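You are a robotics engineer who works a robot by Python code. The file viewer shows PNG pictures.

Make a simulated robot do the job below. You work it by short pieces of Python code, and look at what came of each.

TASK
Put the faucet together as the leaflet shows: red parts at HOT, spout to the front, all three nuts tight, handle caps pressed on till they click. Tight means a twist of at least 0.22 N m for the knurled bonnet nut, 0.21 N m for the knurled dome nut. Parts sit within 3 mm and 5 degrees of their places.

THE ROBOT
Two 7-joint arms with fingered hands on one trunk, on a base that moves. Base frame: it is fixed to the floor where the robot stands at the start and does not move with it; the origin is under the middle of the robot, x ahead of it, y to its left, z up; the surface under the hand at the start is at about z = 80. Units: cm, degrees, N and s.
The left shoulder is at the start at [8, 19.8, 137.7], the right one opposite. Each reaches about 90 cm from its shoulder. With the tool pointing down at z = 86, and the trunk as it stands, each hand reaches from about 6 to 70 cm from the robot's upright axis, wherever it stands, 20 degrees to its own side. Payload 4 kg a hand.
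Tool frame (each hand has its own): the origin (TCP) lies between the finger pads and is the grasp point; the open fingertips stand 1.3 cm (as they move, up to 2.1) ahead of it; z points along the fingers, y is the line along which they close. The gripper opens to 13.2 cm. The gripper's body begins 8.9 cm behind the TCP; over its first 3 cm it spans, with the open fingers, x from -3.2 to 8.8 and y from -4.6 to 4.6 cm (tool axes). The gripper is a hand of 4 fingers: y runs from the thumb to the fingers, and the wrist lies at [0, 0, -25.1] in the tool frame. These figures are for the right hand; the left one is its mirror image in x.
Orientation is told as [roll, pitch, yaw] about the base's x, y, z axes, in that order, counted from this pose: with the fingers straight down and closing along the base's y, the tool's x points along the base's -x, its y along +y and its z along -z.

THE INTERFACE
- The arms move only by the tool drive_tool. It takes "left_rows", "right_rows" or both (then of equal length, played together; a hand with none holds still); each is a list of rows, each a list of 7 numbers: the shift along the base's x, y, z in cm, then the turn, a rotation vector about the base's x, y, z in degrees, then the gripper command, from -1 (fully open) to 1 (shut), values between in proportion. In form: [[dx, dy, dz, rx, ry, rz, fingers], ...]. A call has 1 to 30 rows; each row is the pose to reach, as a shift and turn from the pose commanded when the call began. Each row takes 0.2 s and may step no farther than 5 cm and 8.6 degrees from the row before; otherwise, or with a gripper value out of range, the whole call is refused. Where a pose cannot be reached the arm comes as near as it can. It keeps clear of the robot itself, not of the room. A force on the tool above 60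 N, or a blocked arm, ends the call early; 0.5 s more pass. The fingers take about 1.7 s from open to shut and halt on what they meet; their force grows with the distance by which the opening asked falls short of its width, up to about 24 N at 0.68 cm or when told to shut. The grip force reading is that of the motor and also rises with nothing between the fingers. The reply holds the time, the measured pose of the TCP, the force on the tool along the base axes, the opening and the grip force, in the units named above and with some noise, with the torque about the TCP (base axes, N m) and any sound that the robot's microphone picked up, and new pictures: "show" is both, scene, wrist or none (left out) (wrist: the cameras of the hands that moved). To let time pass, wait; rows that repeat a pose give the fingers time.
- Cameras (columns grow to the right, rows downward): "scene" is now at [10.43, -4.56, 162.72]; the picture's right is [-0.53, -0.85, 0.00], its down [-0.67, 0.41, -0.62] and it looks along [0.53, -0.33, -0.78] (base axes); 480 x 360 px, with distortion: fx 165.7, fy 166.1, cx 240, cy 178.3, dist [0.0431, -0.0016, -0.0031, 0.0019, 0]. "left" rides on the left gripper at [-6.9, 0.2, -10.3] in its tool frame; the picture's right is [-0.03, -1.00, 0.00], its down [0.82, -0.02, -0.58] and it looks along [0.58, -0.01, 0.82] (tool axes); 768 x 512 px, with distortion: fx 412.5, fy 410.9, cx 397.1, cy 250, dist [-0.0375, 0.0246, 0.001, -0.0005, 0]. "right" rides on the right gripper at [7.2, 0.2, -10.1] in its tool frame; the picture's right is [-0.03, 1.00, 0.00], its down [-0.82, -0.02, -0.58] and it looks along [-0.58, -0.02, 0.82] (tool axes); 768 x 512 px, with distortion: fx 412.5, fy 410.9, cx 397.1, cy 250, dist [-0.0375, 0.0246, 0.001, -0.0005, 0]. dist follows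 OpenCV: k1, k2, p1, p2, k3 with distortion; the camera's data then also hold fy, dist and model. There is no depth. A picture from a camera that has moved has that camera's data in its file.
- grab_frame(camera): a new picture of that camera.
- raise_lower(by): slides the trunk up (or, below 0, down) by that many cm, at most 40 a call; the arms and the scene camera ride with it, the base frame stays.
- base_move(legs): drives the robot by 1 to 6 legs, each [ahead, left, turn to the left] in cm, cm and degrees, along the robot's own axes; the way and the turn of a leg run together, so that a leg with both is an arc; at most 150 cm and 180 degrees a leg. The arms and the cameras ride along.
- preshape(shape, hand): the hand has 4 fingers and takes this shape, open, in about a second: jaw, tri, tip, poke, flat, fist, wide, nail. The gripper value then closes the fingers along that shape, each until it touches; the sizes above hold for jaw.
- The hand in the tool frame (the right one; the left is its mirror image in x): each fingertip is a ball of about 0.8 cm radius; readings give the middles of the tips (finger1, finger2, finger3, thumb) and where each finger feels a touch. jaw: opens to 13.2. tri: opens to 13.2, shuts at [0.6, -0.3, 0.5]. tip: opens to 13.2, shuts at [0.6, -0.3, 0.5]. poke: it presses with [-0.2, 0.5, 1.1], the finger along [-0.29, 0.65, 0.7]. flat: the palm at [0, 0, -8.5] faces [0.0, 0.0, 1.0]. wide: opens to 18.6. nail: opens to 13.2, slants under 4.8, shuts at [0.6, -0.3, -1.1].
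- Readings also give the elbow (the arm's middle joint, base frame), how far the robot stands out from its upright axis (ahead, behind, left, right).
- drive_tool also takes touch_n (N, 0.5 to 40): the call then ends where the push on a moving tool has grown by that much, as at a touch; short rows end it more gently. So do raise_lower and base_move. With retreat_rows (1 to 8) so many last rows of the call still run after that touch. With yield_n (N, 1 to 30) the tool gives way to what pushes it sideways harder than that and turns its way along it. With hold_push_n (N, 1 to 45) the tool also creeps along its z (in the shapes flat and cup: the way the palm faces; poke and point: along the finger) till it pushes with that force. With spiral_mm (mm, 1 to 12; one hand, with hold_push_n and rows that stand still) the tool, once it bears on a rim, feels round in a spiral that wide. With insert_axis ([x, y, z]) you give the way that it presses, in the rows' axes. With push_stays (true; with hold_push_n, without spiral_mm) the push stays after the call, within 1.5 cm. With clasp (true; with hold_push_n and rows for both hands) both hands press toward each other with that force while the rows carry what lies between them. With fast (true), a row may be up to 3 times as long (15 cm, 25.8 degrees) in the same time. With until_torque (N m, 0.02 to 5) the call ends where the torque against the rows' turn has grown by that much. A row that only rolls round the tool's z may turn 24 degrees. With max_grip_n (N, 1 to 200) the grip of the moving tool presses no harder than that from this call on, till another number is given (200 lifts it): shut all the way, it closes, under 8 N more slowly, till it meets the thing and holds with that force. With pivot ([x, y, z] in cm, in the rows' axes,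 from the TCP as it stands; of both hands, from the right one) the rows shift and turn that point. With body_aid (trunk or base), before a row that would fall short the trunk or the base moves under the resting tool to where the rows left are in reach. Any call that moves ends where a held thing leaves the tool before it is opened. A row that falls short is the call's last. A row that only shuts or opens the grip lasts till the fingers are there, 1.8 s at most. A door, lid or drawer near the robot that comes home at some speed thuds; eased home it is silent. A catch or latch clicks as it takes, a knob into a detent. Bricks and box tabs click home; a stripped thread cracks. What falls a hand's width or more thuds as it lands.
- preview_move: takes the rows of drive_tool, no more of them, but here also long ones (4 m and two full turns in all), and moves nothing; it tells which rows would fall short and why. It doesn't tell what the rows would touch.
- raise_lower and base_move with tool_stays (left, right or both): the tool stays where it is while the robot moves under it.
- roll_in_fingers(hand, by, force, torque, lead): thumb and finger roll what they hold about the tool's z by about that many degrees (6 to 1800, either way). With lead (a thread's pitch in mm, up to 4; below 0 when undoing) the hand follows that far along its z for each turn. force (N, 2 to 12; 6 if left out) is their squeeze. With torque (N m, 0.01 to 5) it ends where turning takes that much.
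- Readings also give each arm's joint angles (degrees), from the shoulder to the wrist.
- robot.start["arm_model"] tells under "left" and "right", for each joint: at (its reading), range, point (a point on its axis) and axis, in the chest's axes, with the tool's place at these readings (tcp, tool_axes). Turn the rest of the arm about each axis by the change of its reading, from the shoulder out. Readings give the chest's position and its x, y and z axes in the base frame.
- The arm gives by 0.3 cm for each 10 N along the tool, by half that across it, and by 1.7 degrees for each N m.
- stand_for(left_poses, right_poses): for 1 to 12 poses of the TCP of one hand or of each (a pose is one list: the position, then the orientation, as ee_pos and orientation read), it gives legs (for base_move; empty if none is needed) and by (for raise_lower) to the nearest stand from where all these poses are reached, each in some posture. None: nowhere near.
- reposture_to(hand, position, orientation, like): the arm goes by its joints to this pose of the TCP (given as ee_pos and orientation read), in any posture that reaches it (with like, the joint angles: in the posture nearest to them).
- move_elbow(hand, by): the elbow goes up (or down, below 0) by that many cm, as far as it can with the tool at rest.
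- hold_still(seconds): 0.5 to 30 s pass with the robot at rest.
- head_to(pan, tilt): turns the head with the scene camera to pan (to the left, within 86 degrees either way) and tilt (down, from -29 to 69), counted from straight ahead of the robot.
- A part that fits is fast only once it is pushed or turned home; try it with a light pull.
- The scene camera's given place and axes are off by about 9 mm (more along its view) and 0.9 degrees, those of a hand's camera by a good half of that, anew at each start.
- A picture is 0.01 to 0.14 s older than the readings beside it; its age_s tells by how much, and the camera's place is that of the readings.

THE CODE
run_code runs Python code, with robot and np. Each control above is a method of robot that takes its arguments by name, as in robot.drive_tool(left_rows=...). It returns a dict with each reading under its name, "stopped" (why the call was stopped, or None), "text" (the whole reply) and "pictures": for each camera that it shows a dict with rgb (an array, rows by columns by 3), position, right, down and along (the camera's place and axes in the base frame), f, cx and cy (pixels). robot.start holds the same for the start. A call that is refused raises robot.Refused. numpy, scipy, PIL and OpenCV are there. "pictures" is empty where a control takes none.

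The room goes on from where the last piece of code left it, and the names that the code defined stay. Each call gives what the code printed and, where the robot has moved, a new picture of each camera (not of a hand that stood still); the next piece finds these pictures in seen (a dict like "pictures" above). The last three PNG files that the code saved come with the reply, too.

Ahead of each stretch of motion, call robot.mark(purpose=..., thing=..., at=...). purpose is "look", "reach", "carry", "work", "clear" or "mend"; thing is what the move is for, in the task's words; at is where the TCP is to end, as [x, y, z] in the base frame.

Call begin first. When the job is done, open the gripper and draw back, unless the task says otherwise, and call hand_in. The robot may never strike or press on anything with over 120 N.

Request:
begin()

```text
The code runs in /workdir/runs/start0.
t: 0.0
left_ee_pos: [54.62, -5.33, 98.84]
left_orientation: [0.0, 0.0, 0.1]
left_wrist_force: [0.2, 0.3, -0.5]
left_torque: [-0.03, -0.01, 0.01]
left_opening: 13.2
left_finger_force: 0.2
left_shape: jaw
left_fingertips: [[-1.84, 7.43, 0.47], [1.75, 7.39, 0.51], [1.81, -7.44, 0.51], [-1.77, -7.35, 0.53]]
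left_joint angles: [-28.3, 36.5, 3.6, 75.2, 114.1, 154.8, -127.6]
left_elbow: [28.8, 8.41, 113.69]
right_ee_pos: [32.1, -38.34, 98.81]
right_orientation: [0.1, 0.1, 0.0]
right_wrist_force: [-0.9, 0.3, 0.4]
right_torque: [0.0, 0.02, -0.01]
right_opening: 13.19
right_finger_force: 0.0
right_shape: jaw
right_fingertips: [[1.79, 7.39, 0.47], [-1.73, 7.35, 0.53], [-1.81, -7.37, 0.47], [1.8, -7.4, 0.57]]
right_joint angles: [37.6, -38.9, 71.7, 85.0, 106.8, 162.8, -20.8]
right_elbow: [9.28, -20.77, 112.54]
trunk travel left (down, up): [-78.7, 5.3]
robot x, y, heading: [0.25, -0.3, 0.0]
stands out: [64.1, 27.5, 28.8, 46.6]
chest position: [0.23, -0.1, 138.35]
chest axes: [[1.0, 0.0, -0.002], [0.0, 1.0, 0.0011], [0.002, -0.0011, 1.0]]
head pan, tilt: [-31.7, 51.5]
at 0 s; pictures: scene, right, left
```

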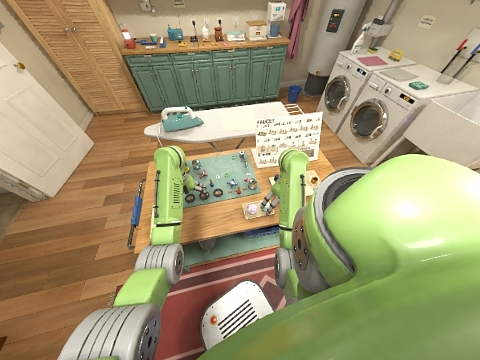

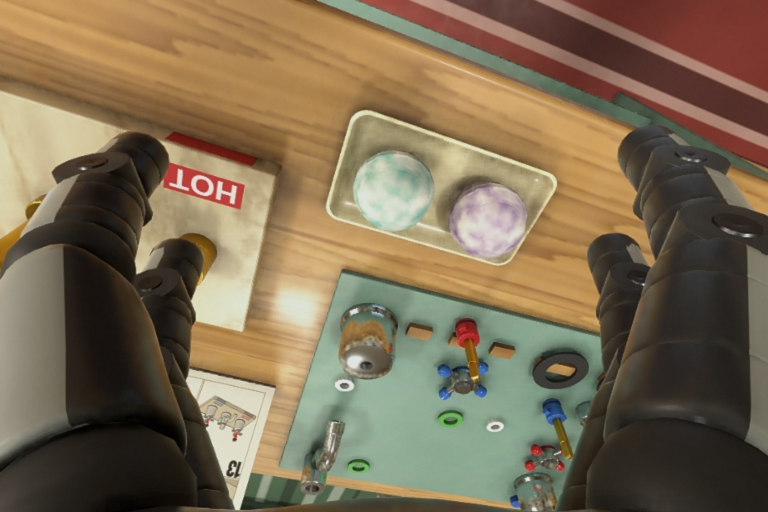

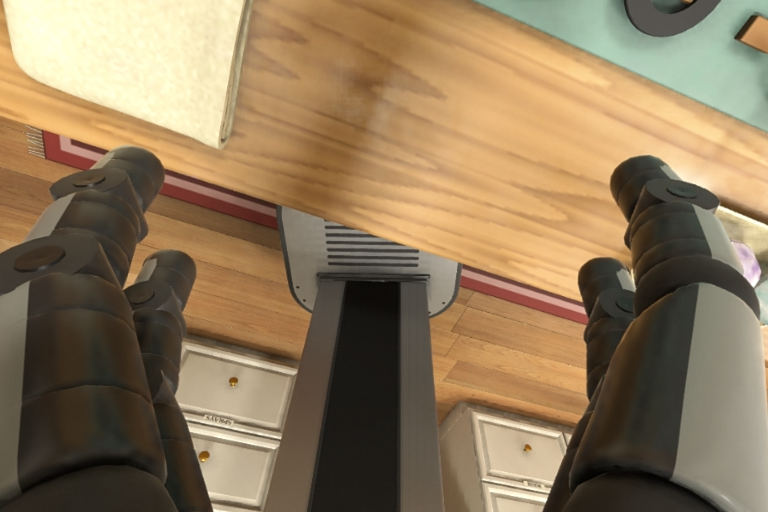

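```python
from PIL import Image
import numpy as np, cv2, json
print(robot.start.keys())
P=robot.start['pictures']
for k,v in P.items():
    print(k,{a:(b if a!='rgb' else b.shape) for a,b in v.items()})
print(robot.start['arm_model'])
s=Image.fromarray(P['scene']['rgb'])
s.crop((130,100,350,260)).resize((1320,960),Image.LANCZOS).save('a.png')
import os; print(os.listdir('.'))
```

```text
dict_keys(['stopped', 'text', 't', 'left_ee_pos', 'left_orientation', 'left_wrist_force', 'left_torque', 'left_opening', 'left_finger_force', 'left_shape', 'left_fingertips', 'left_joint angles', 'left_elbow', 'right_ee_pos', 'right_orientation', 'right_wrist_force', 'right_torque', 'right_opening', 'right_finger_force', 'right_shape', 'right_fingertips', 'right_joint angles', 'right_elbow', 'trunk travel left (down, up)', 'robot x, y, heading', 'stands out', 'chest position', 'chest axes', 'head pan, tilt', 'pictures', 'arm_model'])
scene {'position': array([ 10.43,  -4.56, 162.72]), 'right': array([-5.251e-01, -8.511e-01,  1.000e-04]), 'down': array([-0.6674,  0.4117, -0.6206]), 'along': array([ 0.5281, -0.3259, -0.7842]), 'f': 165.7, 'cx': 240.0, 'cy': 178.3, 'fy': 166.1, 'dist': array([ 0.0431, -0.0016, -0.0031,  0.0019,  0.    ]), 'model': 'radial', 'age_s': 0.042, 'rgb': (360, 480, 3)}
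right {'position': array([ 24.95, -38.1 , 108.99]), 'right': array([2.480e-02, 9.997e-01, 7.000e-04]), 'down': array([ 0.8163, -0.0207,  0.5773]), 'along': array([ 0.5771, -0.0136, -0.8166]), 'f': 412.5, 'cx': 397.1, 'cy': 250.0, 'fy': 410.9, 'dist': array([-0.0375,  0.0246,  0.001 , -0.0005,  0.    ]), 'model': 'radial', 'age_s': 0.045, 'rgb': (512, 768, 3)}
left {'position': array([ 61.6 ,  -5.25, 109.14]), 'right': array([ 0.0246, -0.9997, -0.0024]), 'down': array([-0.8158, -0.0214,  0.578 ]), 'along': array([-0.5778, -0.0123, -0.816 ]), 'f': 412.5, 'cx': 397.1, 'cy': 250.0, 'fy': 410.9, 'dist': array([-0.0375,  0.0246,  0.001 , -0.0005,  0.    ]), 'model': 'radial', 'age_s': 0.018, 'rgb': (512, 768, 3)}
{'left': {'at': [-28.31, 36.53, 3.65, 75.23, 114.1, 154.76, -127.58], 'range': [[-107.0, 107.0], [-66.0, 124.0], [-26.0, 95.0], [2.0, 147.0], [-164.0, 164.0], [-164.0, 164.0], [-172.0, 172.0]], 'point': [[7.71, 19.92, 9.51], [7.73, 19.9, -0.49], [16.56, 15.15, -13.96], [28.54, 8.69, -24.44], [37.67, 3.78, -23.48], [54.15, -5.1, -14.54], [54.17, -5.11, -21.54]], 'axis': [[-0.002, 0.0011, 1.0], [-0.4742, -0.8804, 0.0], [-0.4742, -0.8804, 0.0], [-0.4742, -0.8804, 0.0], [-0.7944, 0.4279, -0.4311], [-0.5297, 0.6869, 0.4976], [-0.0031, 0.0013, 1.0]], 'slides': [False, False, False, False, False, False, False], 'tcp': [54.23, -5.13, -39.67], 'tool_axes': [[-1.0, -0.0001, -0.0031], [-0.0001, 1.0, -0.0013], [0.0031, -0.0013, -1.0]]}, 'right': {'at': [37.6, -38.91, 71.71, 85.04, 106.82, 162.85, -20.8], 'range': [[-107.0, 107.0], [-66.0, 124.0], [-26.0, 95.0], [2.0, 147.0], [-164.0, 164.0], [-164.0, 164.0], [-172.0, 172.0]], 'point': [[7.71, -19.59, 9.56], [7.73, -19.6, -0.45], [-0.6, -13.18, -13.54], [9.03, -20.59, -25.68], [17.2, -26.89, -24.28], [31.72, -38.07, -14.55], [31.74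, -38.08, -21.55]], 'axis': [[0.002, -0.0011, -1.0], [-0.6102, -0.7923, -0.0003], [-0.6102, -0.7923, -0.0003], [-0.6102, -0.7923, -0.0003], [0.6997, -0.539, 0.4689], [0.8109, -0.3081, -0.4975], [0.0029, -0.0011, -1.0]], 'slides': [False, False, False, False, False, False, False], 'tcp': [31.79, -38.1, -39.69], 'tool_axes': [[-1.0, 0.0, -0.0029], [0.0, 1.0, -0.0011], [0.0029, -0.0011, -1.0]]}}
['now.json', '.link', '.new', 'a.png', '.mark', '.shown', 'printed.txt', 'pics']
at 0 s; pictures: a.png
```

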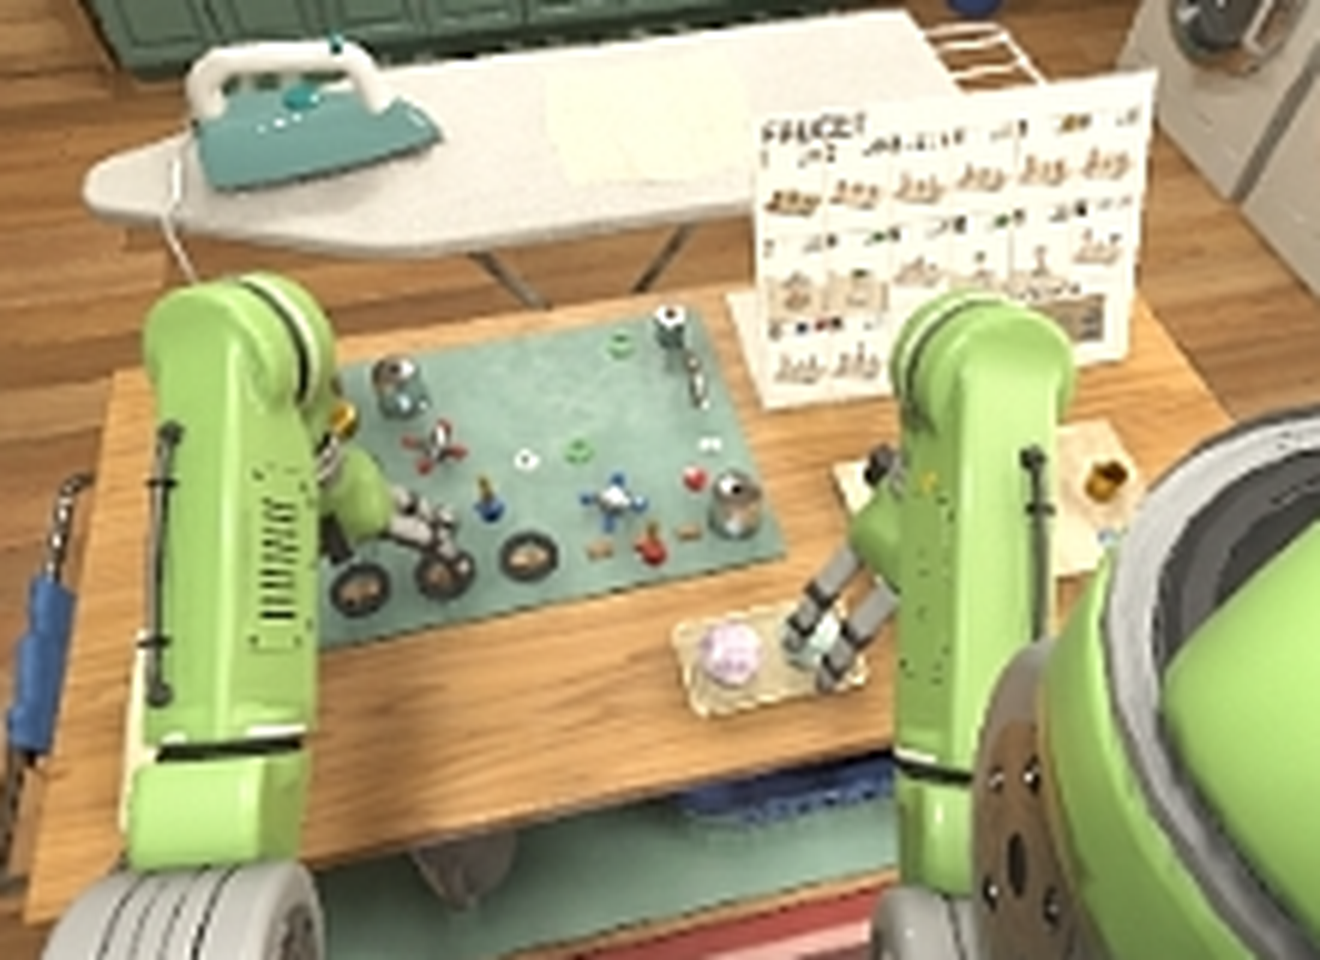

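```python
from scipy.spatial.transform import Rotation as Rot
np.set_printoptions(precision=2,suppress=True,linewidth=160)
def Kof(c): return np.array([[c['f'],0,c['cx']],[0,c['fy'],c['cy']],[0,0,1.]])
def Rof(c): return np.array([c['right'],c['down'],c['along']]).T
def ray(c,u,v):
    p=cv2.undistortPointsIter(np.array([[[u,v]]],float),Kof(c),np.array(c['dist'],float),None,None,(cv2.TERM_CRITERIA_COUNT|cv2.TERM_CRITERIA_EPS,50,1e-9))[0,0]
    d=Rof(c)@np.array([p[0],p[1],1.]); return d/np.linalg.norm(d)
def onz(c,u,v,z):
    d=ray(c,u,v); o=np.array(c['position']); return o+d*(z-o[2])/d[2]
def proj(c,X):
    X=np.atleast_2d(np.array(X,float)); Y=(X-np.array(c['position']))@Rof(c)
    p,_=cv2.projectPoints(Y,np.zeros(3),np.zeros(3),Kof(c),np.array(c['dist'],float)); return p[:,0,:].squeeze()
def tri(obs):
    A=np.zeros((3,3));b=np.zeros(3)
    for c,u,v in obs:
        d=ray(c,u,v);M=np.eye(3)-np.outer(d,d);A+=M;b+=M@np.array(c['position'])
    X=np.linalg.solve(A,b)
    return X,[np.round(proj(c,X)-np.array([u,v]),1) for c,u,v in obs]
def crop(c,box,s=4,name='a.png',grid=True,rot=False):
    im=Image.fromarray(c['rgb']).crop(box); im=im.resize((im.width*s,im.height*s),Image.LANCZOS)
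    a=np.array(im)
    if grid:
        st=10 if s>=6 else 20 if s>=3 else 50
        for x in range((box[0]//st+1)*st,box[2],st):
            X=int((x-box[0]+.5)*s); cv2.line(a,(X,0),(X,8),(255,255,0),1); cv2.putText(a,str(x),(X-12,20),0,.4,(255,255,0),1)
        for y in range((box[1]//st+1)*st,box[3],st):
            Y=int((y-box[1]+.5)*s); cv2.line(a,(0,Y),(8,Y),(255,255,0),1); cv2.putText(a,str(y),(10,Y+4),0,.4,(255,255,0),1)
    if rot: a=a[::-1,::-1]
    Image.fromarray(a).save(name)
S0=P['scene'];R0=P['right'];L0=P['left']
def sc(x,y): return (130+x/6-.5,100+y/6-.5)
for n,p in dict(leafBL=(765,408),leafBR=(1125,358),matNR=(785,553),matFR=(700,305),matNL=(320,648),ring=(530,556),baseFL=(835,465),baseFR=(1110,422),tabNL=(25,920),tabFL=(115,372),tabFR=(1140,295)).items():
    print(n,onz(S0,*sc(*p),80))
for n,p in dict(matNR=(343,270),matFR=(279,468),ring=(560,370),baseNL=(281,165),baseFL=(243,331),leafBL=(276,386),hot=(205,187)).items():
    print(n,onz(R0,*p,80))
print(tri([(S0,*sc(785,553)),(R0,343,270)]))
print(tri([(S0,*sc(530,556)),(R0,560,370)]))
print(tri([(S0,*sc(765,408)),(R0,276,386)]))
crop(R0,(260,250,640,512),3,'a.png')
crop(R0,(150,350,300,512),6,'b.png',rot=True,grid=False)
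```

```text
leafBL [ 67.99 -53.46  80.  ]
leafBR [ 52.46 -92.96  80.  ]
matNR [ 51.09 -43.94  80.  ]
matFR [ 85.93 -56.45  80.  ]
matNL [65.21 -0.94 80.  ]
ring [ 64.11 -22.13  80.  ]
baseFL [ 57.41 -55.08  80.  ]
baseFR [ 46.44 -84.15  80.  ]
tabNL [54.53 26.11 80.  ]
tabFL [111.21   6.6   80.  ]
tabFR [  59.02 -102.59   80.  ]
matNR [ 47.51 -43.46  80.  ]
matFR [ 82.41 -55.98  80.  ]
ring [ 62.03 -21.14  80.  ]
baseNL [ 37.34 -47.13  80.  ]
baseFL [ 55.05 -54.32  80.  ]
leafBL [ 63.99 -52.74  80.  ]
hot [ 39.   -53.43  80.  ]
(array([ 52.34, -45.13,  75.37]), [array([-0.3,  1.9]), array([-6.5,  9.3])])
(array([ 63.  , -21.48,  80.24]), [array([-0.2,  1.6]), array([-4.1,  7.5])])
(array([ 71.26, -55.87,  74.93]), [array([-0.5,  0.6]), array([-3.5,  2.1])])
at 0 s; pictures: a.png, b.png
```

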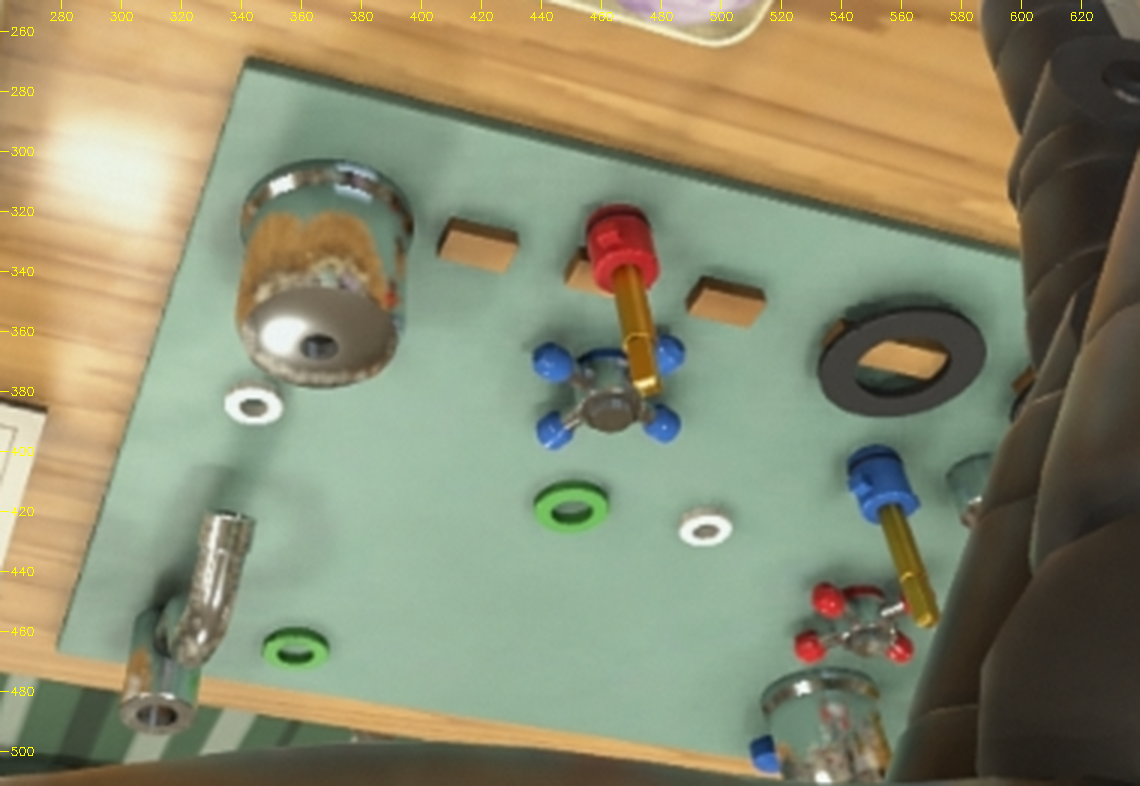

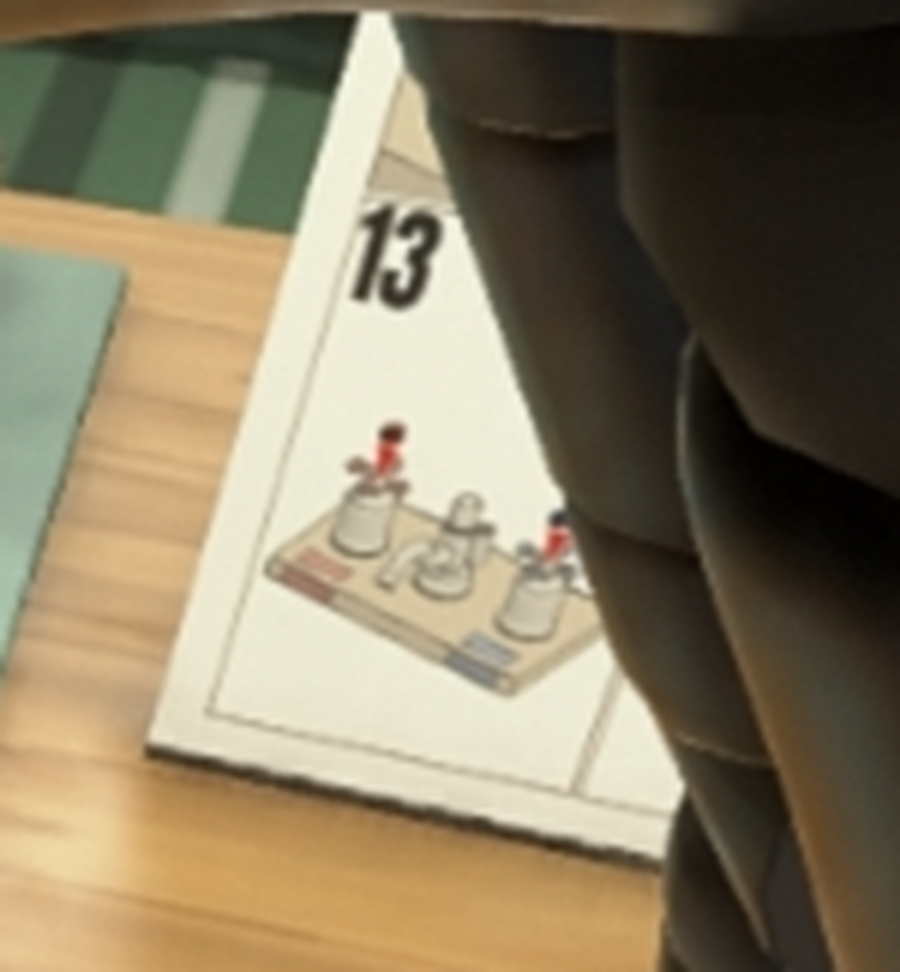

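```python
crop(S0,(100,190,340,360),5,'a.png')
th=np.radians(-19.8);U=np.array([np.cos(th),np.sin(th),0]);V=np.array([-np.sin(th),np.cos(th),0]);Z=np.array([0,0,1.])
def uv(X): return np.array([X@U,X@V,X[2]])
def onplane(c,u,v,n,d0):
    d=ray(c,u,v);o=np.array(c['position']);return o+d*(d0-o@n)/(d@n)
BL=onz(S0,*sc(765,408),80);BR=onz(S0,*sc(1125,358),80)
print(uv(BL),uv(BR))
print(uv(onplane(S0,*sc(755,115),V,BL@V)),uv(onplane(S0,*sc(1158,72),V,BR@V)))
b=onz(R0,276,386,80);print(uv(b),uv(onplane(R0,238,511,V,b@V)))
for p in [(250,281),(225,288),(262,290),(203,318)]:
    print(p,onz(S0,*p,15),onz(S0,*p,25))
for p in [(100,141),(400,232),(585,323)]: print(uv(onz(L0,*p,80)))
for p in [(320,0),(620,118)]: print(uv(onz(R0,*p,80)))
print(robot.drive_tool.__doc__)
print([m for m in dir(robot) if not m.startswith('_')])
```

```text
[ 82.08 -27.27  80.  ] [ 80.84 -69.69  80.  ]
[ 94.5  -27.27 108.33] [ 94.83 -69.69 106.92]
[ 78.07 -27.95  80.  ] [ 65.17 -27.95  97.99]
(250, 281) [ 21.7  -20.31  15.  ] [ 20.94 -19.25  25.  ]
(225, 288) [27.8  -2.14 15.  ] [26.62 -2.31 25.  ]
(262, 290) [ 12.54 -24.73  15.  ] [ 12.4  -23.36  25.  ]
(203, 318) [21.14 18.21 15.  ] [20.41 16.67 25.  ]
[41.76 32.54 80.  ]
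[42.29  8.97 80.  ]
[ 38.94 -12.18  80.  ]
[ 39.58 -31.23  80.  ]
[39.92 -9.54 80.  ]
None
['Refused', 'start']
at 0 s; pictures: a.png
```

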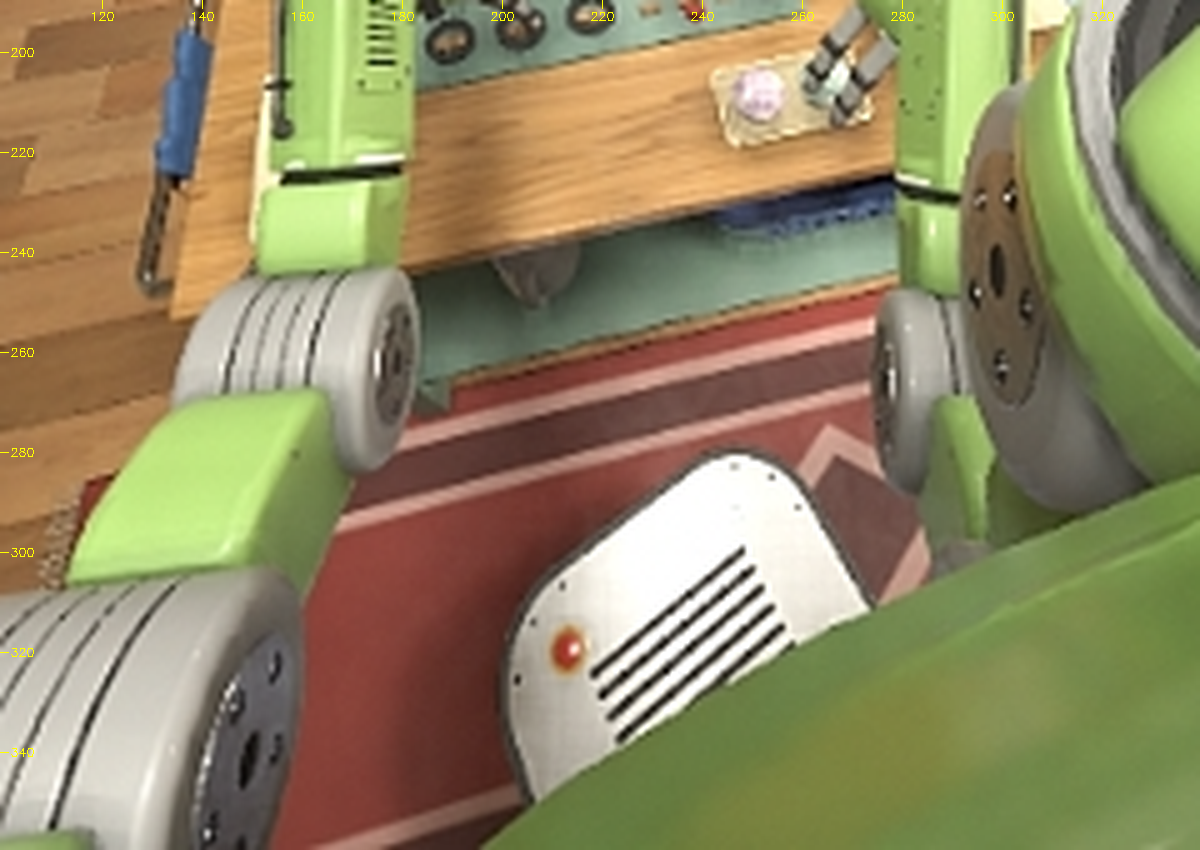

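```python
for n,p in dict(bell=(369,322),white1=(344,384),spout=(314,462),green1=(358,466),green2=(450,418),white2=(495,425),redc=(466,328),bluec=(553,408),blueh=(463,375),redh=(546,458),bell2=(533,488),ring=(560,370)).items():
    print(n,uv(onz(R0,*p,80.5)))
for n,p in dict(bell=(737,520),white1=(710,444),spout=(676,350),green1=(621,346),green2=(579,451),white2=(526,460),redc=(651,550),bluec=(489,510),redh=(436,450),bell2=(403,403),nut=(340,420),ring=(530,556),ring2=(447,574),ring3=(360,590),cold=(1105,485)).items():
    print(n,uv(onz(S0,*sc(*p),80.5)))
for z in (5,15,25,35): print(z,uv(onz(S0,260,252,z)))
```

```text
bell [ 64.46 -20.9   80.5 ]
white1 [ 74.58 -20.85  80.5 ]
spout [ 92.32 -20.57  80.5 ]
green1 [ 91.46 -14.67  80.5 ]
green2 [76.97 -7.19 80.5 ]
white2 [76.66 -1.37 80.5 ]
redc [ 62.27 -11.66  80.5 ]
bluec [71.37  3.57 80.5 ]
blueh [69.02 -9.   80.5 ]
redh [81.67  8.69 80.5 ]
bell2 [89.73 11.28 80.5 ]
ring [65.02  0.63 80.5 ]
bell [ 67.51 -20.25  80.5 ]
white1 [ 77.85 -19.93  80.5 ]
spout [ 92.54 -19.38  80.5 ]
green1 [ 94.51 -13.22  80.5 ]
green2 [79.79 -5.94 80.5 ]
white2 [79.72 -0.22 80.5 ]
redc [ 65.72 -10.97  80.5 ]
bluec [73.94  4.29 80.5 ]
redh [83.06  9.04 80.5 ]
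bell2 [90.63 12.16 80.5 ]
nut [89.47 19.02 80.5 ]
ring [67.48  0.88 80.5 ]
ring2 [67.06  9.06 80.5 ]
ring3 [66.95 17.36 80.5 ]
cold [ 63.99 -58.49  80.5 ]
5 [ 47.72 -26.62   5.  ]
15 [ 45.41 -24.98  15.  ]
25 [ 43.11 -23.34  25.  ]
35 [ 40.8 -21.7  35. ]
at 0 s; pictures: none, as the robot has not moved
```

```python
import time,pickle
D0=np.diag([-1.,1,-1])
def RofO(o): return Rot.from_euler('xyz',o,degrees=True).as_matrix()@D0
def OofR(R): return Rot.from_matrix(R@D0).as_euler('xyz',degrees=True)
TH=-19.8
def W(u,v,z): return u*U+v*V+z*Z
def RT(yaw=0,pitch=0,roll=0): return RofO([roll,pitch,yaw+TH])
last=dict(robot.start)
GR={'left':-1.,'right':-1.}
def pose(h): return np.array(last[h+'_ee_pos'],float),RofO(last[h+'_orientation'])
def upd(r):
    for k,v in r.items():
        if k!='pictures': last[k]=v
    return r
def path(p0,R0_,wps,g0,step=4.0,astep=7.5,ease=True,n=None):
    # wps: list of (pos,R,grip); corners are rounded by smoothing
    ps=[p0]+[np.array(w[0],float) for w in wps];Rs=[R0_]+[w[1] for w in wps];gs=[g0]+[w[2] for w in wps]
    L=[max(np.linalg.norm(ps[i+1]-ps[i])/step,np.degrees(Rot.from_matrix(Rs[i+1]@Rs[i].T).magnitude())/astep,1e-3) for i in range(len(wps))]
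    c=np.r_[0,np.cumsum(L)];T=c[-1]
    N=n or int(np.ceil(T+(1.5 if ease and T>1.5 else 0)))
    N=max(N,1)
    w=np.ones(N)
    if ease and N>=4: w[0]=.5;w[-1]=.35;w[-2]=.75
    s=np.cumsum(w)/w.sum()*T
    rows=[]
    for t in s:
        i=min(np.searchsorted(c,t-1e-9,side='right')-1,len(L)-1);a=min((t-c[i])/L[i],1)
        p=ps[i]+(ps[i+1]-ps[i])*a
        R=Rot.from_rotvec(Rot.from_matrix(Rs[i+1]@Rs[i].T).as_rotvec()*a).as_matrix()@Rs[i]
        rows.append([*(p-p0),*np.degrees(Rot.from_matrix(R@R0_.T).as_rotvec()),float(np.clip(gs[i]+(gs[i+1]-gs[i])*a,-1,1))])
    return [[float(x) for x in r] for r in rows]
def rows_to(h,wps,**k):
    p,R=pose(h)
    wps=[(w[0],R if w[1] is None else w[1],GR[h] if len(w)<3 or w[2] is None else w[2]) for w in wps]
    return path(p,R,wps,GR[h],**k)
def brief(r,h='right'):
    p=np.array(r[h+'_ee_pos']);o=np.array(r[h+'_orientation'])-[0,0,TH]
    print(f"t={r['t']} {h} uvz={uv(p)} o={o} F={uv(np.array(r[h+'_wrist_force']))} T={r[h+'_torque']} open={r[h+'_opening']} gf={r[h+'_finger_force']} stop={r['stopped']}")
def drive(right=None,left=None,**k):
    a={}
    if right is not None and left is not None:
        n=max(len(right),len(left));right=right+[right[-1]]*(n-len(right));left=left+[left[-1]]*(n-len(left))
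    if right is not None:a['right_rows']=right
    if left is not None:a['left_rows']=left
    r=upd(robot.drive_tool(**a,**k))
    for h,x in (('right',right),('left',left)):
        if x is not None: GR[h]=x[-1][6];brief(r,h)
    return r
PICS={}
def snap(cam,name):
    r=robot.grab_frame(camera=cam)
    c=r['pictures'][cam] if 'pictures' in r else r
    c=dict(c);PICS[name]=c
    if cam!='scene': c['tcp']=pose(cam)
    return c
def tcp_for_cam(campos,R,h='right'):
    return campos-R@np.array([7.2,.2,-10.1] if h=='right' else [-6.9,.2,-10.3])
nL=W(-0.906,0,0.42)
Rl=RT(0,-30)
pA=tcp_for_cam(W(87,-38.5,94.5)+25*nL,Rl);pB=tcp_for_cam(W(87,-59,94.5)+25*nL,Rl)
print(uv(pA),uv(pB))
r1=rows_to('right',[(pA,Rl),(pB,Rl)]);print(len(r1))
print(robot.preview_move(right_rows=r1)['text'])
l1=rows_to('left',[(W(62,24,104),RT(120))]);print(len(l1))
print(robot.preview_move(left_rows=l1)['text'])
r=robot.grab_frame(camera='right');print(r.keys())
```

```text
[ 75.64 -38.7   99.85] [ 75.64 -59.2   99.85]
16
right hand would fall short: row 12, 13, 14, 15, 16 (row 12: joint 3, 5 at its end (1 is at the shoulder); short by 3.9 cm and 1.0 degrees; no clear posture reaches the last pose from here; it does with the base 0.0 cm ahead and -10.0 to the left; it does with the tool turned by [-24.0, -14.0, -11.0] degrees about the base axes; with body_aid the robot looks for a place from which the rows are in reach)
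right fingertips at the last pose, as now bent (base frame): [[52.4, -73.8, 98.4], [55.3, -74.8, 100.2], [50.3, -88.8, 100.3], [47.3, -87.7, 98.5]]
15
every row is in reach
left fingertips at the last pose, as now bent (base frame): [[58.8, 2.1, 103.4], [59.4, -1.4, 103.4], [74.0, 1.2, 103.4], [73.3, 4.7, 103.4]]
dict_keys(['stopped', 'text', 'taken', 'pictures'])
at 0 s; pictures: scene
```

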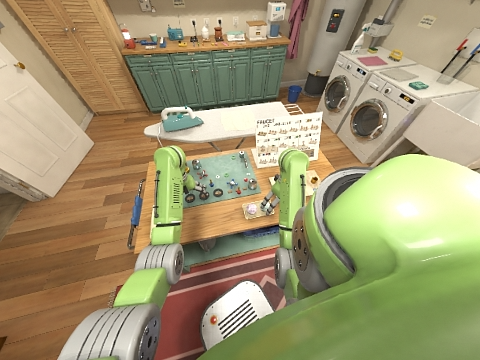

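```python
from scipy.optimize import least_squares
AM=robot.start['arm_model']
def fk(h,q):
    m=AM[h];R=np.eye(3);t=np.zeros(3);pts=[]
    for i in range(7):
        a=np.array(m['axis'][i]);a=a/np.linalg.norm(a);p=np.array(m['point'][i])
        pts.append(R@p+t)
        Ri=Rot.from_rotvec(a*np.radians(q[i]-m['at'][i])).as_matrix()
        t=R@(p-Ri@p)+t;R=R@Ri
    return R@np.array(m['tcp'])+t,R@np.array(m['tool_axes']).T,pts
def ik(h,p,R,stand,q0=None,tries=4,marg=2):
    # stand: u,v,heading(table),chest z
    Rc=Rot.from_euler('z',stand[2]+TH,degrees=True).as_matrix();c=W(stand[0],stand[1],stand[3])
    pl=Rc.T@(p-c);Rl=Rc.T@R;rg=np.array(AM[h]['range']);lo=rg[:,0]+marg;hi=rg[:,1]-marg
    def f(q):
        a,b,_=fk(h,q);return np.r_[a-pl,20*Rot.from_matrix(b@Rl.T).as_rotvec()]
    best=None;rs=np.random.RandomState(0)
    for k in range(tries):
        q=np.clip(np.array(q0 if q0 is not None else AM[h]['at'],float),lo+.1,hi-.1) if k==0 else lo+(hi-lo)*rs.rand(7)
        s=least_squares(f,q,bounds=(lo,hi),max_nfev=60);e=np.linalg.norm(s.fun)
        if best is None or e<best[0]:best=(e,s.x)
        if e<.02:break
    return best
for cz in (138,128,118):
  for d in (60,64,68,72):
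    e,q=ik('right',W(d,-19.7,84),RT(),(0,0,0,cz),tries=2);print(cz,d,round(e,2),q.round(0))
for pp in [[W(92,-20,83),W(62,-59,85)],[W(92,-20,83),W(62,-59,85),W(90,12,84),W(89,19,82)]]:
    print(robot.stand_for(right_poses=[[*map(float,p),0,0,TH] for p in pp])['text'])
```

```text
138 60 0.0 [  0.  29.  11.  50. 144. 111.  54.]
138 64 0.09 [  0.  56. -20.  47. 149. 100.  59.]
138 68 1.29 [  0.  64. -12.  19. 157.  81.  67.]
138 72 3.74 [  0.  65. -12.  19. 159.  75.  69.]
128 60 0.0 [  0.  47. -24.  86. 125. 142.  35.]
128 64 0.0 [  0.  36.  19.  46. 136. 125.  46.]
128 68 0.0 [  0.  54.   2.  36. 143. 113.  53.]
128 72 1.38 [  0.  74. -12.  19. 153.  92.  62.]
118 60 0.0 [  0.  24.  40.  53. 108. 162.  18.]
118 64 0.01 [  0.  47.   3.  67. 108. 162.  18.]
118 68 1.98 [ -1.  49.   9.  56. 117. 149.  29.]
118 72 0.08 [  0.  82. -12.  19. 145. 108.  55.]
legs: [[7.5, -22.5, 0.0], [0.0, 0.0, 30.0]]
by: -20.0
legs: None
by: None
at 0 s; pictures: scene
```

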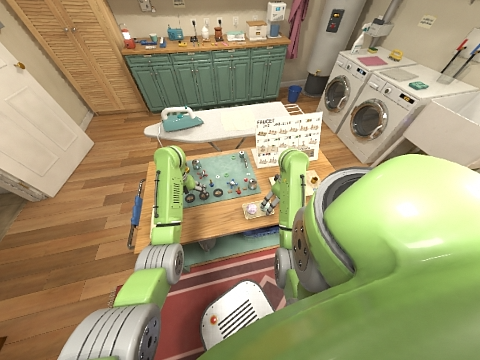

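```python
# planar model
m=AM['right'];pt=np.array(m['point'])
def reach(cz,z):
    out=[]
    q0=np.array(m['at'])
    J2,J3,J4=np.meshgrid(np.arange(-64,123,3.),np.arange(-24,94,3.),np.arange(4,146,3.),indexing='ij')
    e=np.array([np.cos(np.radians(-q0[0])),np.sin(np.radians(-q0[0])),0])
    def c(v): return v@e+1j*v[2]
    a=c(pt[2]-pt[1]);b=c(pt[3]-pt[2]);d=c(pt[5]-pt[3]);f=c(-np.array(m['axis'][4])*np.sign(-np.array(m['axis'][4])@e))
    r2=np.exp(1j*np.radians(J2-q0[1]));r3=r2*np.exp(1j*np.radians(J3-q0[2]));r4=r3*np.exp(1j*np.radians(J4-q0[3]))
    w=a*r2+b*r3+d*r4;ang=np.degrees(np.angle(f*r4))
    ok=(abs(w.imag+cz-.45-(z+25.1))<.5)&(ang<26)&(ang>-80)&(w.real>0)
    return (w.real[ok].min().round(1),w.real[ok].max().round(1)) if ok.any() else None
for cz in (138,134,130,126,122,118):
    print(cz,[reach(cz,z) for z in (81,86,92,100)])
```

```text
138 [(np.float64(1.3), np.float64(56.6)), (np.float64(1.0), np.float64(59.1)), (np.float64(6.1), np.float64(61.4)), (np.float64(23.4), np.float64(63.5))]
134 [(np.float64(0.0), np.float64(58.8)), (np.float64(4.6), np.float64(60.7)), (np.float64(7.9), np.float64(62.7)), (np.float64(40.1), np.float64(64.1))]
130 [(np.float64(3.8), np.float64(60.4)), (np.float64(7.3), np.float64(62.0)), (np.float64(23.4), np.float64(63.5)), (np.float64(45.0), np.float64(64.6))]
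126 [(np.float64(6.7), np.float64(61.8)), (np.float64(8.7), np.float64(63.1)), (np.float64(40.1), np.float64(64.1)), (np.float64(47.5), np.float64(64.7))]
122 [(np.float64(8.3), np.float64(62.9)), (np.float64(34.2), np.float64(63.9)), (np.float64(45.0), np.float64(64.6)), (np.float64(51.2), np.float64(64.6))]
118 [(np.float64(24.9), np.float64(63.6)), (np.float64(42.7), np.float64(64.4)), (np.float64(47.5), np.float64(64.7)), (np.float64(56.7), np.float64(64.2))]
at 0 s; pictures: none, as the robot has not moved
```

```python
crop(R0,(300,0,768,200),3,'a.png')
for z in (5,10,15,20,25,30):
    print(z,uv(onz(S0,260,251.5,z))[0].round(1),uv(onz(S0,200,264,z))[0].round(1),'|',uv(onz(R0,362,0,z))[0].round(1),uv(onz(R0,610,105,z))[0].round(1), '| base', onz(L0,278,210,z)[:2],onz(L0,461,265,z)[:2],onz(L0,365,316,z)[:2],onz(S0,200.5,330,z)[:2],onz(S0,270,303,z)[:2])
for hd,pp in [(0,[W(90,-14,82),W(62,-59,88)]),(0,[W(92,-20,82),W(90,5,82),W(62,-48,88)])]:
    r=robot.stand_for(right_poses=[[*map(float,p),0,0,TH] for p in pp]);print(r['text'])
```

```text
5 48.1 49.1 | 45.0 47.1 | base [ 1.25 28.11] [-17.46 -27.26] [-40.8   3.7] [17.09 23.65] [  3.22 -26.45]
10 47.0 47.9 | 44.6 46.6 | base [ 4.15 26.51] [-13.67 -26.21] [-35.88   3.27] [16.88 22.76] [  3.45 -25.76]
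15 45.8 46.7 | 44.2 46.1 | base [ 7.05 24.91] [ -9.87 -25.15] [-30.97   2.84] [16.67 21.86] [  3.68 -25.06]
20 44.6 45.5 | 43.8 45.6 | base [ 9.95 23.31] [ -6.08 -24.09] [-26.05   2.41] [16.46 20.97] [  3.91 -24.37]
25 43.5 44.3 | 43.3 45.0 | base [12.84 21.71] [ -2.28 -23.04] [-21.13   1.98] [16.25 20.07] [  4.14 -23.67]
30 42.3 43.1 | 42.9 44.5 | base [15.74 20.11] [  1.52 -21.98] [-16.22   1.55] [16.04 19.18] [  4.37 -22.98]
legs: [[7.5, -22.5, 0.0], [0.0, 0.0, 30.0]]
by: -20.0
legs: None
by: None
at 0 s; pictures: scene, a.png
```

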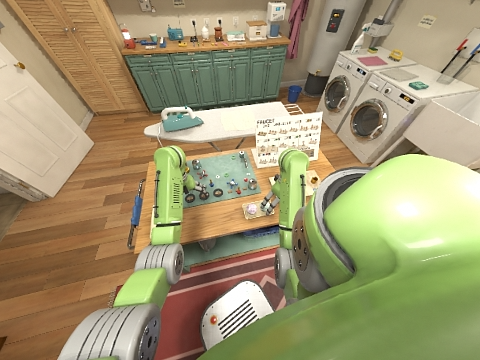

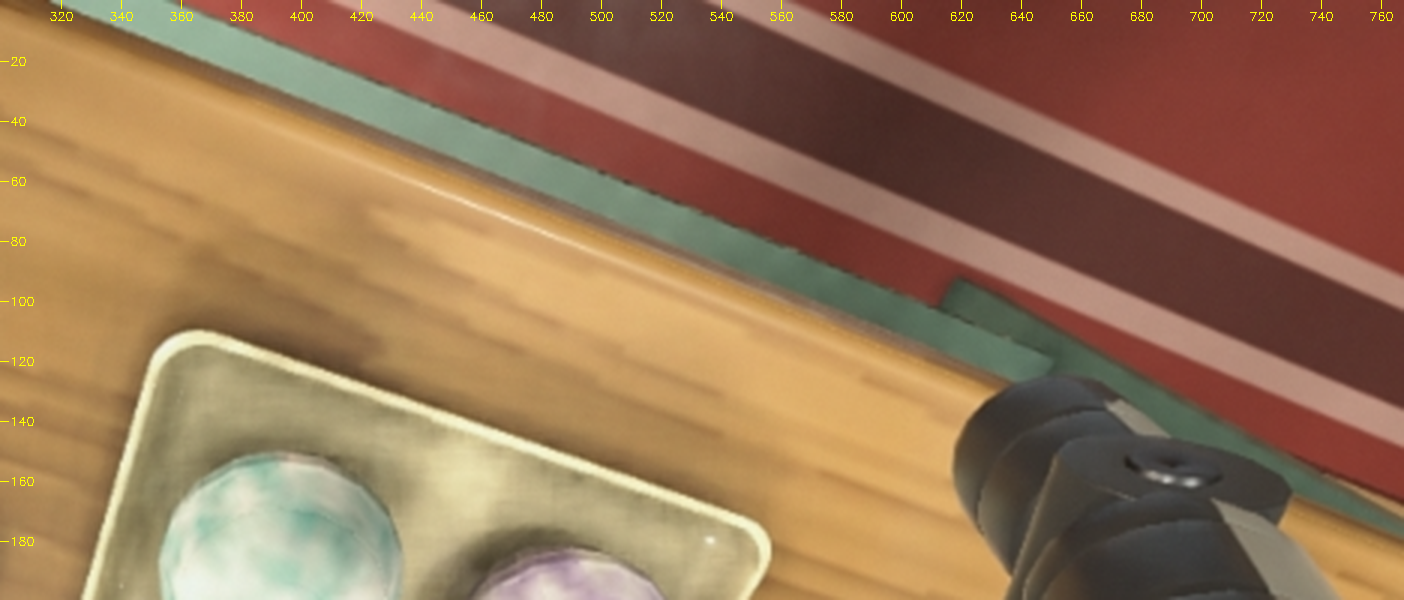

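```python
def leg_to(u,v,hd):
    x,y,h=last['robot x, y, heading'];d=W(u,v,0)[:2]-[x,y];dth=hd+TH-h
    a=np.radians(h+dth/2);k=np.sinc(np.radians(dth)/2/np.pi)
    return [float((d[0]*np.cos(a)+d[1]*np.sin(a))/k),float((-d[0]*np.sin(a)+d[1]*np.cos(a))/k),float(dth)]
lg=leg_to(13,-5,38);print(lg)
robot.mark(purpose='reach',thing='faucet parts on the mat',at=[float(x) for x in W(61.5,-15.4,98.8)])
r=upd(robot.base_move(legs=[lg]));print(r['text'])
c=snap('right','r1');snap('left','l1');snap('scene','s1')
Image.fromarray(c['rgb']).resize((1536,1024),Image.LANCZOS).save('a.png')
```

```text
[8.802180631317247, -10.367763457101736, 18.2]
t: 2.1
left_ee_pos: [63.91, 3.17, 98.91]
left_orientation: [0.1, 0.1, 18.3]
left_wrist_force: [-0.1, 0.2, 1.2]
left_torque: [-0.06, 0.02, -0.02]
left_opening: 13.2
left_finger_force: 0.1
left_shape: jaw
left_fingertips: [[-1.84, 7.43, 0.47], [1.75, 7.39, 0.51], [1.81, -7.44, 0.51], [-1.77, -7.35, 0.53]]
left_joint angles: [-28.3, 36.5, 3.7, 75.2, 113.9, 154.9, -127.7]
left_elbow: [35.17, 8.48, 113.82]
right_ee_pos: [52.96, -35.16, 98.81]
right_orientation: [0.1, 0.1, 18.2]
right_wrist_force: [-1.0, 0.0, 0.8]
right_torque: [0.01, -0.03, 0.01]
right_opening: 13.19
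right_finger_force: 0.0
right_shape: jaw
right_fingertips: [[1.79, 7.39, 0.47], [-1.73, 7.35, 0.53], [-1.81, -7.37, 0.47], [1.8, -7.4, 0.57]]
right_joint angles: [37.6, -39.0, 71.9, 85.0, 106.8, 162.9, -20.9]
right_elbow: [25.49, -25.47, 112.46]
trunk travel left (down, up): [-78.7, 5.3]
robot x, y, heading: [10.49, -8.83, 18.4]
stands out: [64.2, 27.5, 28.8, 46.6]
chest position: [10.77, -8.82, 138.12]
chest axes: [[0.95, 0.3121, -0.003], [-0.3121, 0.95, 0.0015], [0.0033, -0.0005, 1.0]]
head pan, tilt: [-31.7, 51.5]
at 2 s; pictures: scene, right, left, a.png
```

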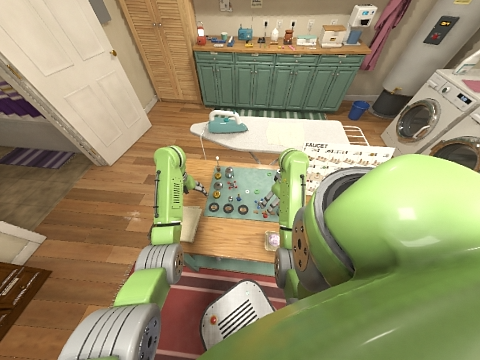

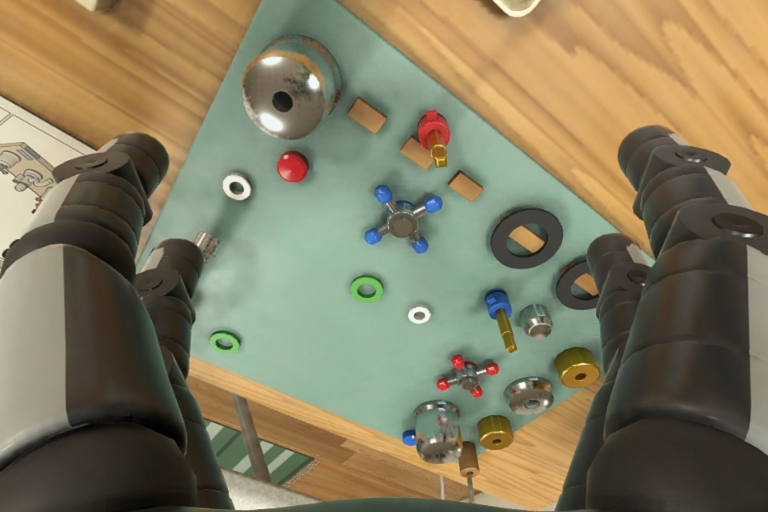

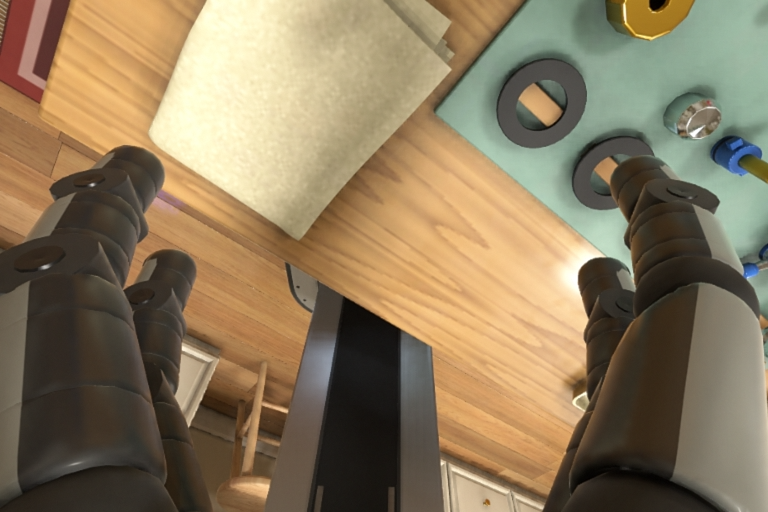

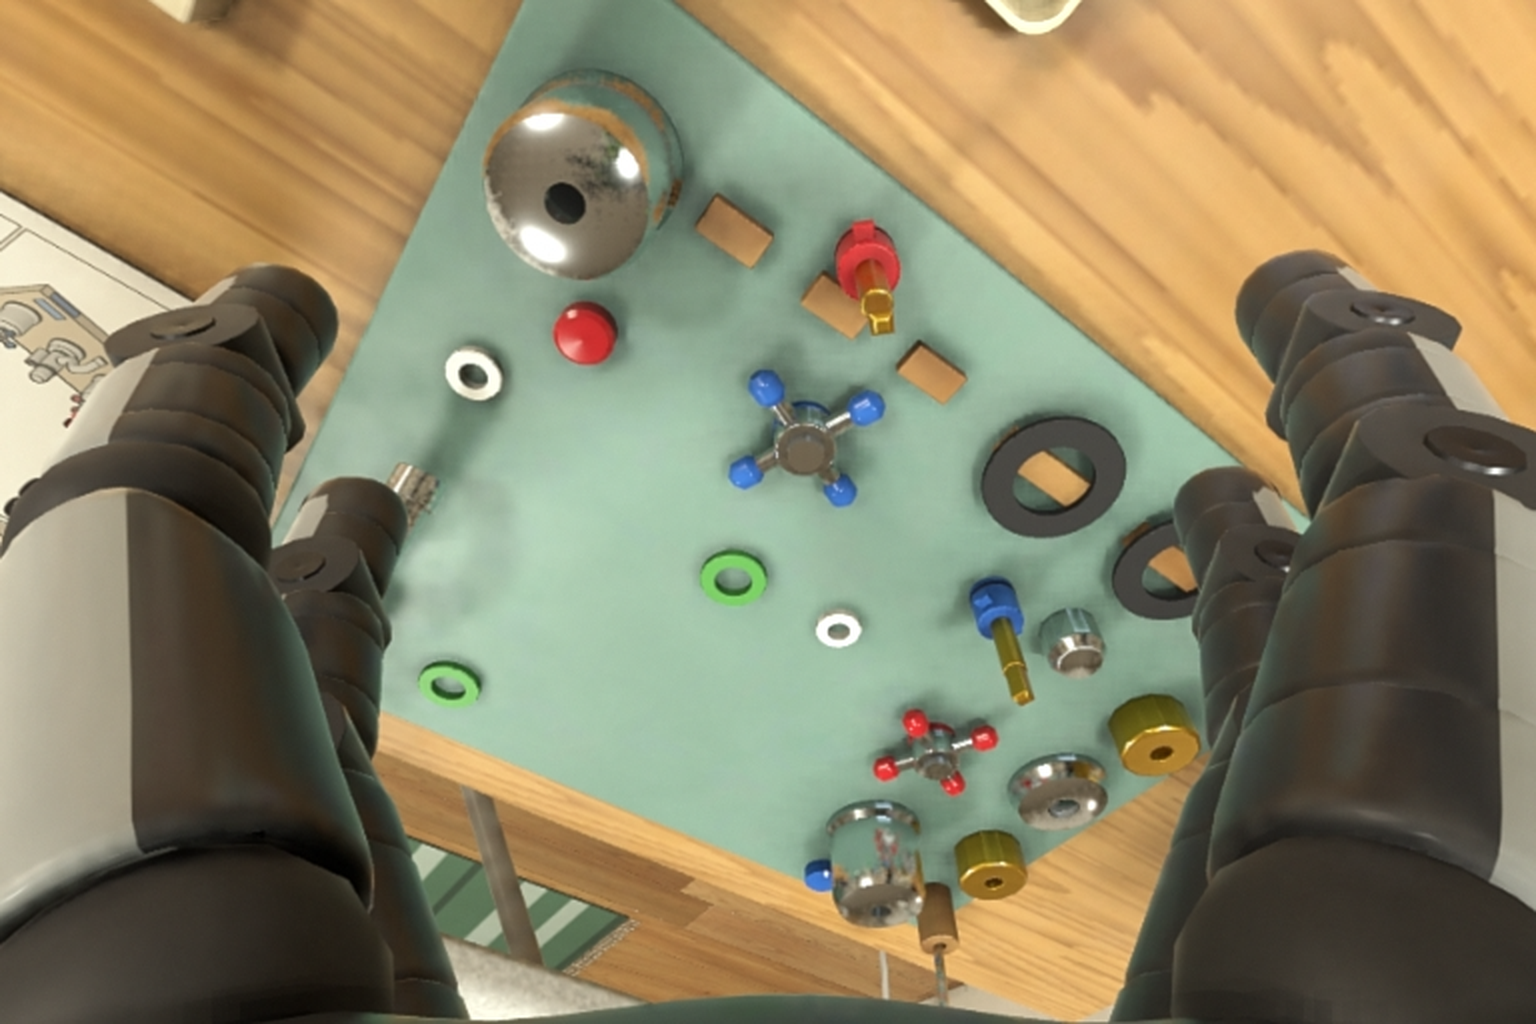

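```python
r1=rows_to('right',[(pA,Rl)]);l1=rows_to('left',[(W(22,38,102),RT(60))])
pv=robot.preview_move(right_rows=r1+[r1[-1]]*(len(l1)-len(r1)) if len(l1)>len(r1) else r1,left_rows=l1+[l1[-1]]*max(0,len(r1)-len(l1)));print(pv['text'],len(r1),len(l1))
if 'short' not in pv['text']:
    robot.mark(purpose='look',thing='leaflet',at=[float(x) for x in pA])
    n=max(len(r1),len(l1))
    drive(right=rows_to('right',[(pA,Rl)],n=n),left=rows_to('left',[(W(22,38,102),RT(60))],n=n))
    c=snap('right','leafA')
    crop(c,(170,0,620,512),3,'a.png',grid=False,rot=True)
```

```text
left hand would fall short: row 10, 11, 12 (row 10: the arm would meet the robot's body; short by 2.2 cm and 1.0 degrees; the last pose is in reach with the trunk moved by 5.0 cm; with body_aid the robot looks for a place from which the rows are in reach)
left fingertips at the last pose, as now bent (base frame): [[30.0, 35.2, 101.3], [27.3, 32.9, 101.3], [36.8, 21.5, 101.3], [39.6, 23.9, 101.3]]
right fingertips at the last pose, as now bent (base frame): [[59.1, -54.5, 98.4], [62.0, -55.6, 100.2], [57.0, -69.5, 100.2], [54.1, -68.4, 98.4]] 9 12
at 2 s; pictures: scene
```

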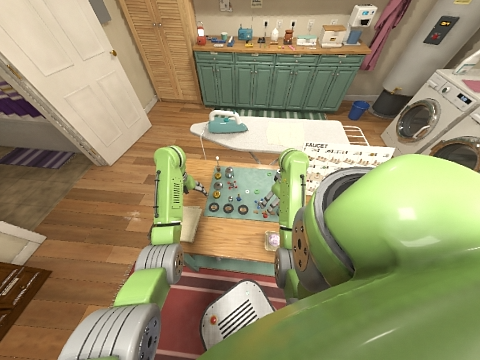

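```python
LP=W(35,54,102)
n=10
r1=rows_to('right',[(pA,Rl)],n=n);l1=rows_to('left',[(LP,RT(75))],n=n)
pv=robot.preview_move(right_rows=r1,left_rows=l1);print(pv['text'])
if 'short' not in pv['text']:
    robot.mark(purpose='look',thing='leaflet',at=[float(x) for x in pA])
    drive(right=r1,left=l1)
    c=snap('right','leafA')
    crop(c,(170,0,620,512),3,'a.png',grid=False,rot=True)
```

```text
every row is in reach
left fingertips at the last pose, as now bent (base frame): [[46.0, 44.7, 101.3], [44.0, 41.8, 101.3], [56.1, 33.3, 101.3], [58.2, 36.3, 101.3]]
right fingertips at the last pose, as now bent (base frame): [[59.1, -54.5, 98.4], [62.0, -55.6, 100.2], [57.0, -69.5, 100.2], [54.1, -68.4, 98.4]]
t=5.0 right uvz=[ 75.21 -38.66  99.76] o=[ -0.3 -29.8   0.1] F=[-0.1   0.28 -0.6 ] T=[-0.01, 0.0, 0.0] open=13.19 gf=0.1 stop=None
t=5.0 left uvz=[ 34.75  54.05 101.88] o=[ 0.3  0.  74.8] F=[-0.68 -0.46  0.7 ] T=[0.01, -0.02, 0.01] open=13.2 gf=0.0 stop=None
at 5 s; pictures: scene, right, left, a.png
```

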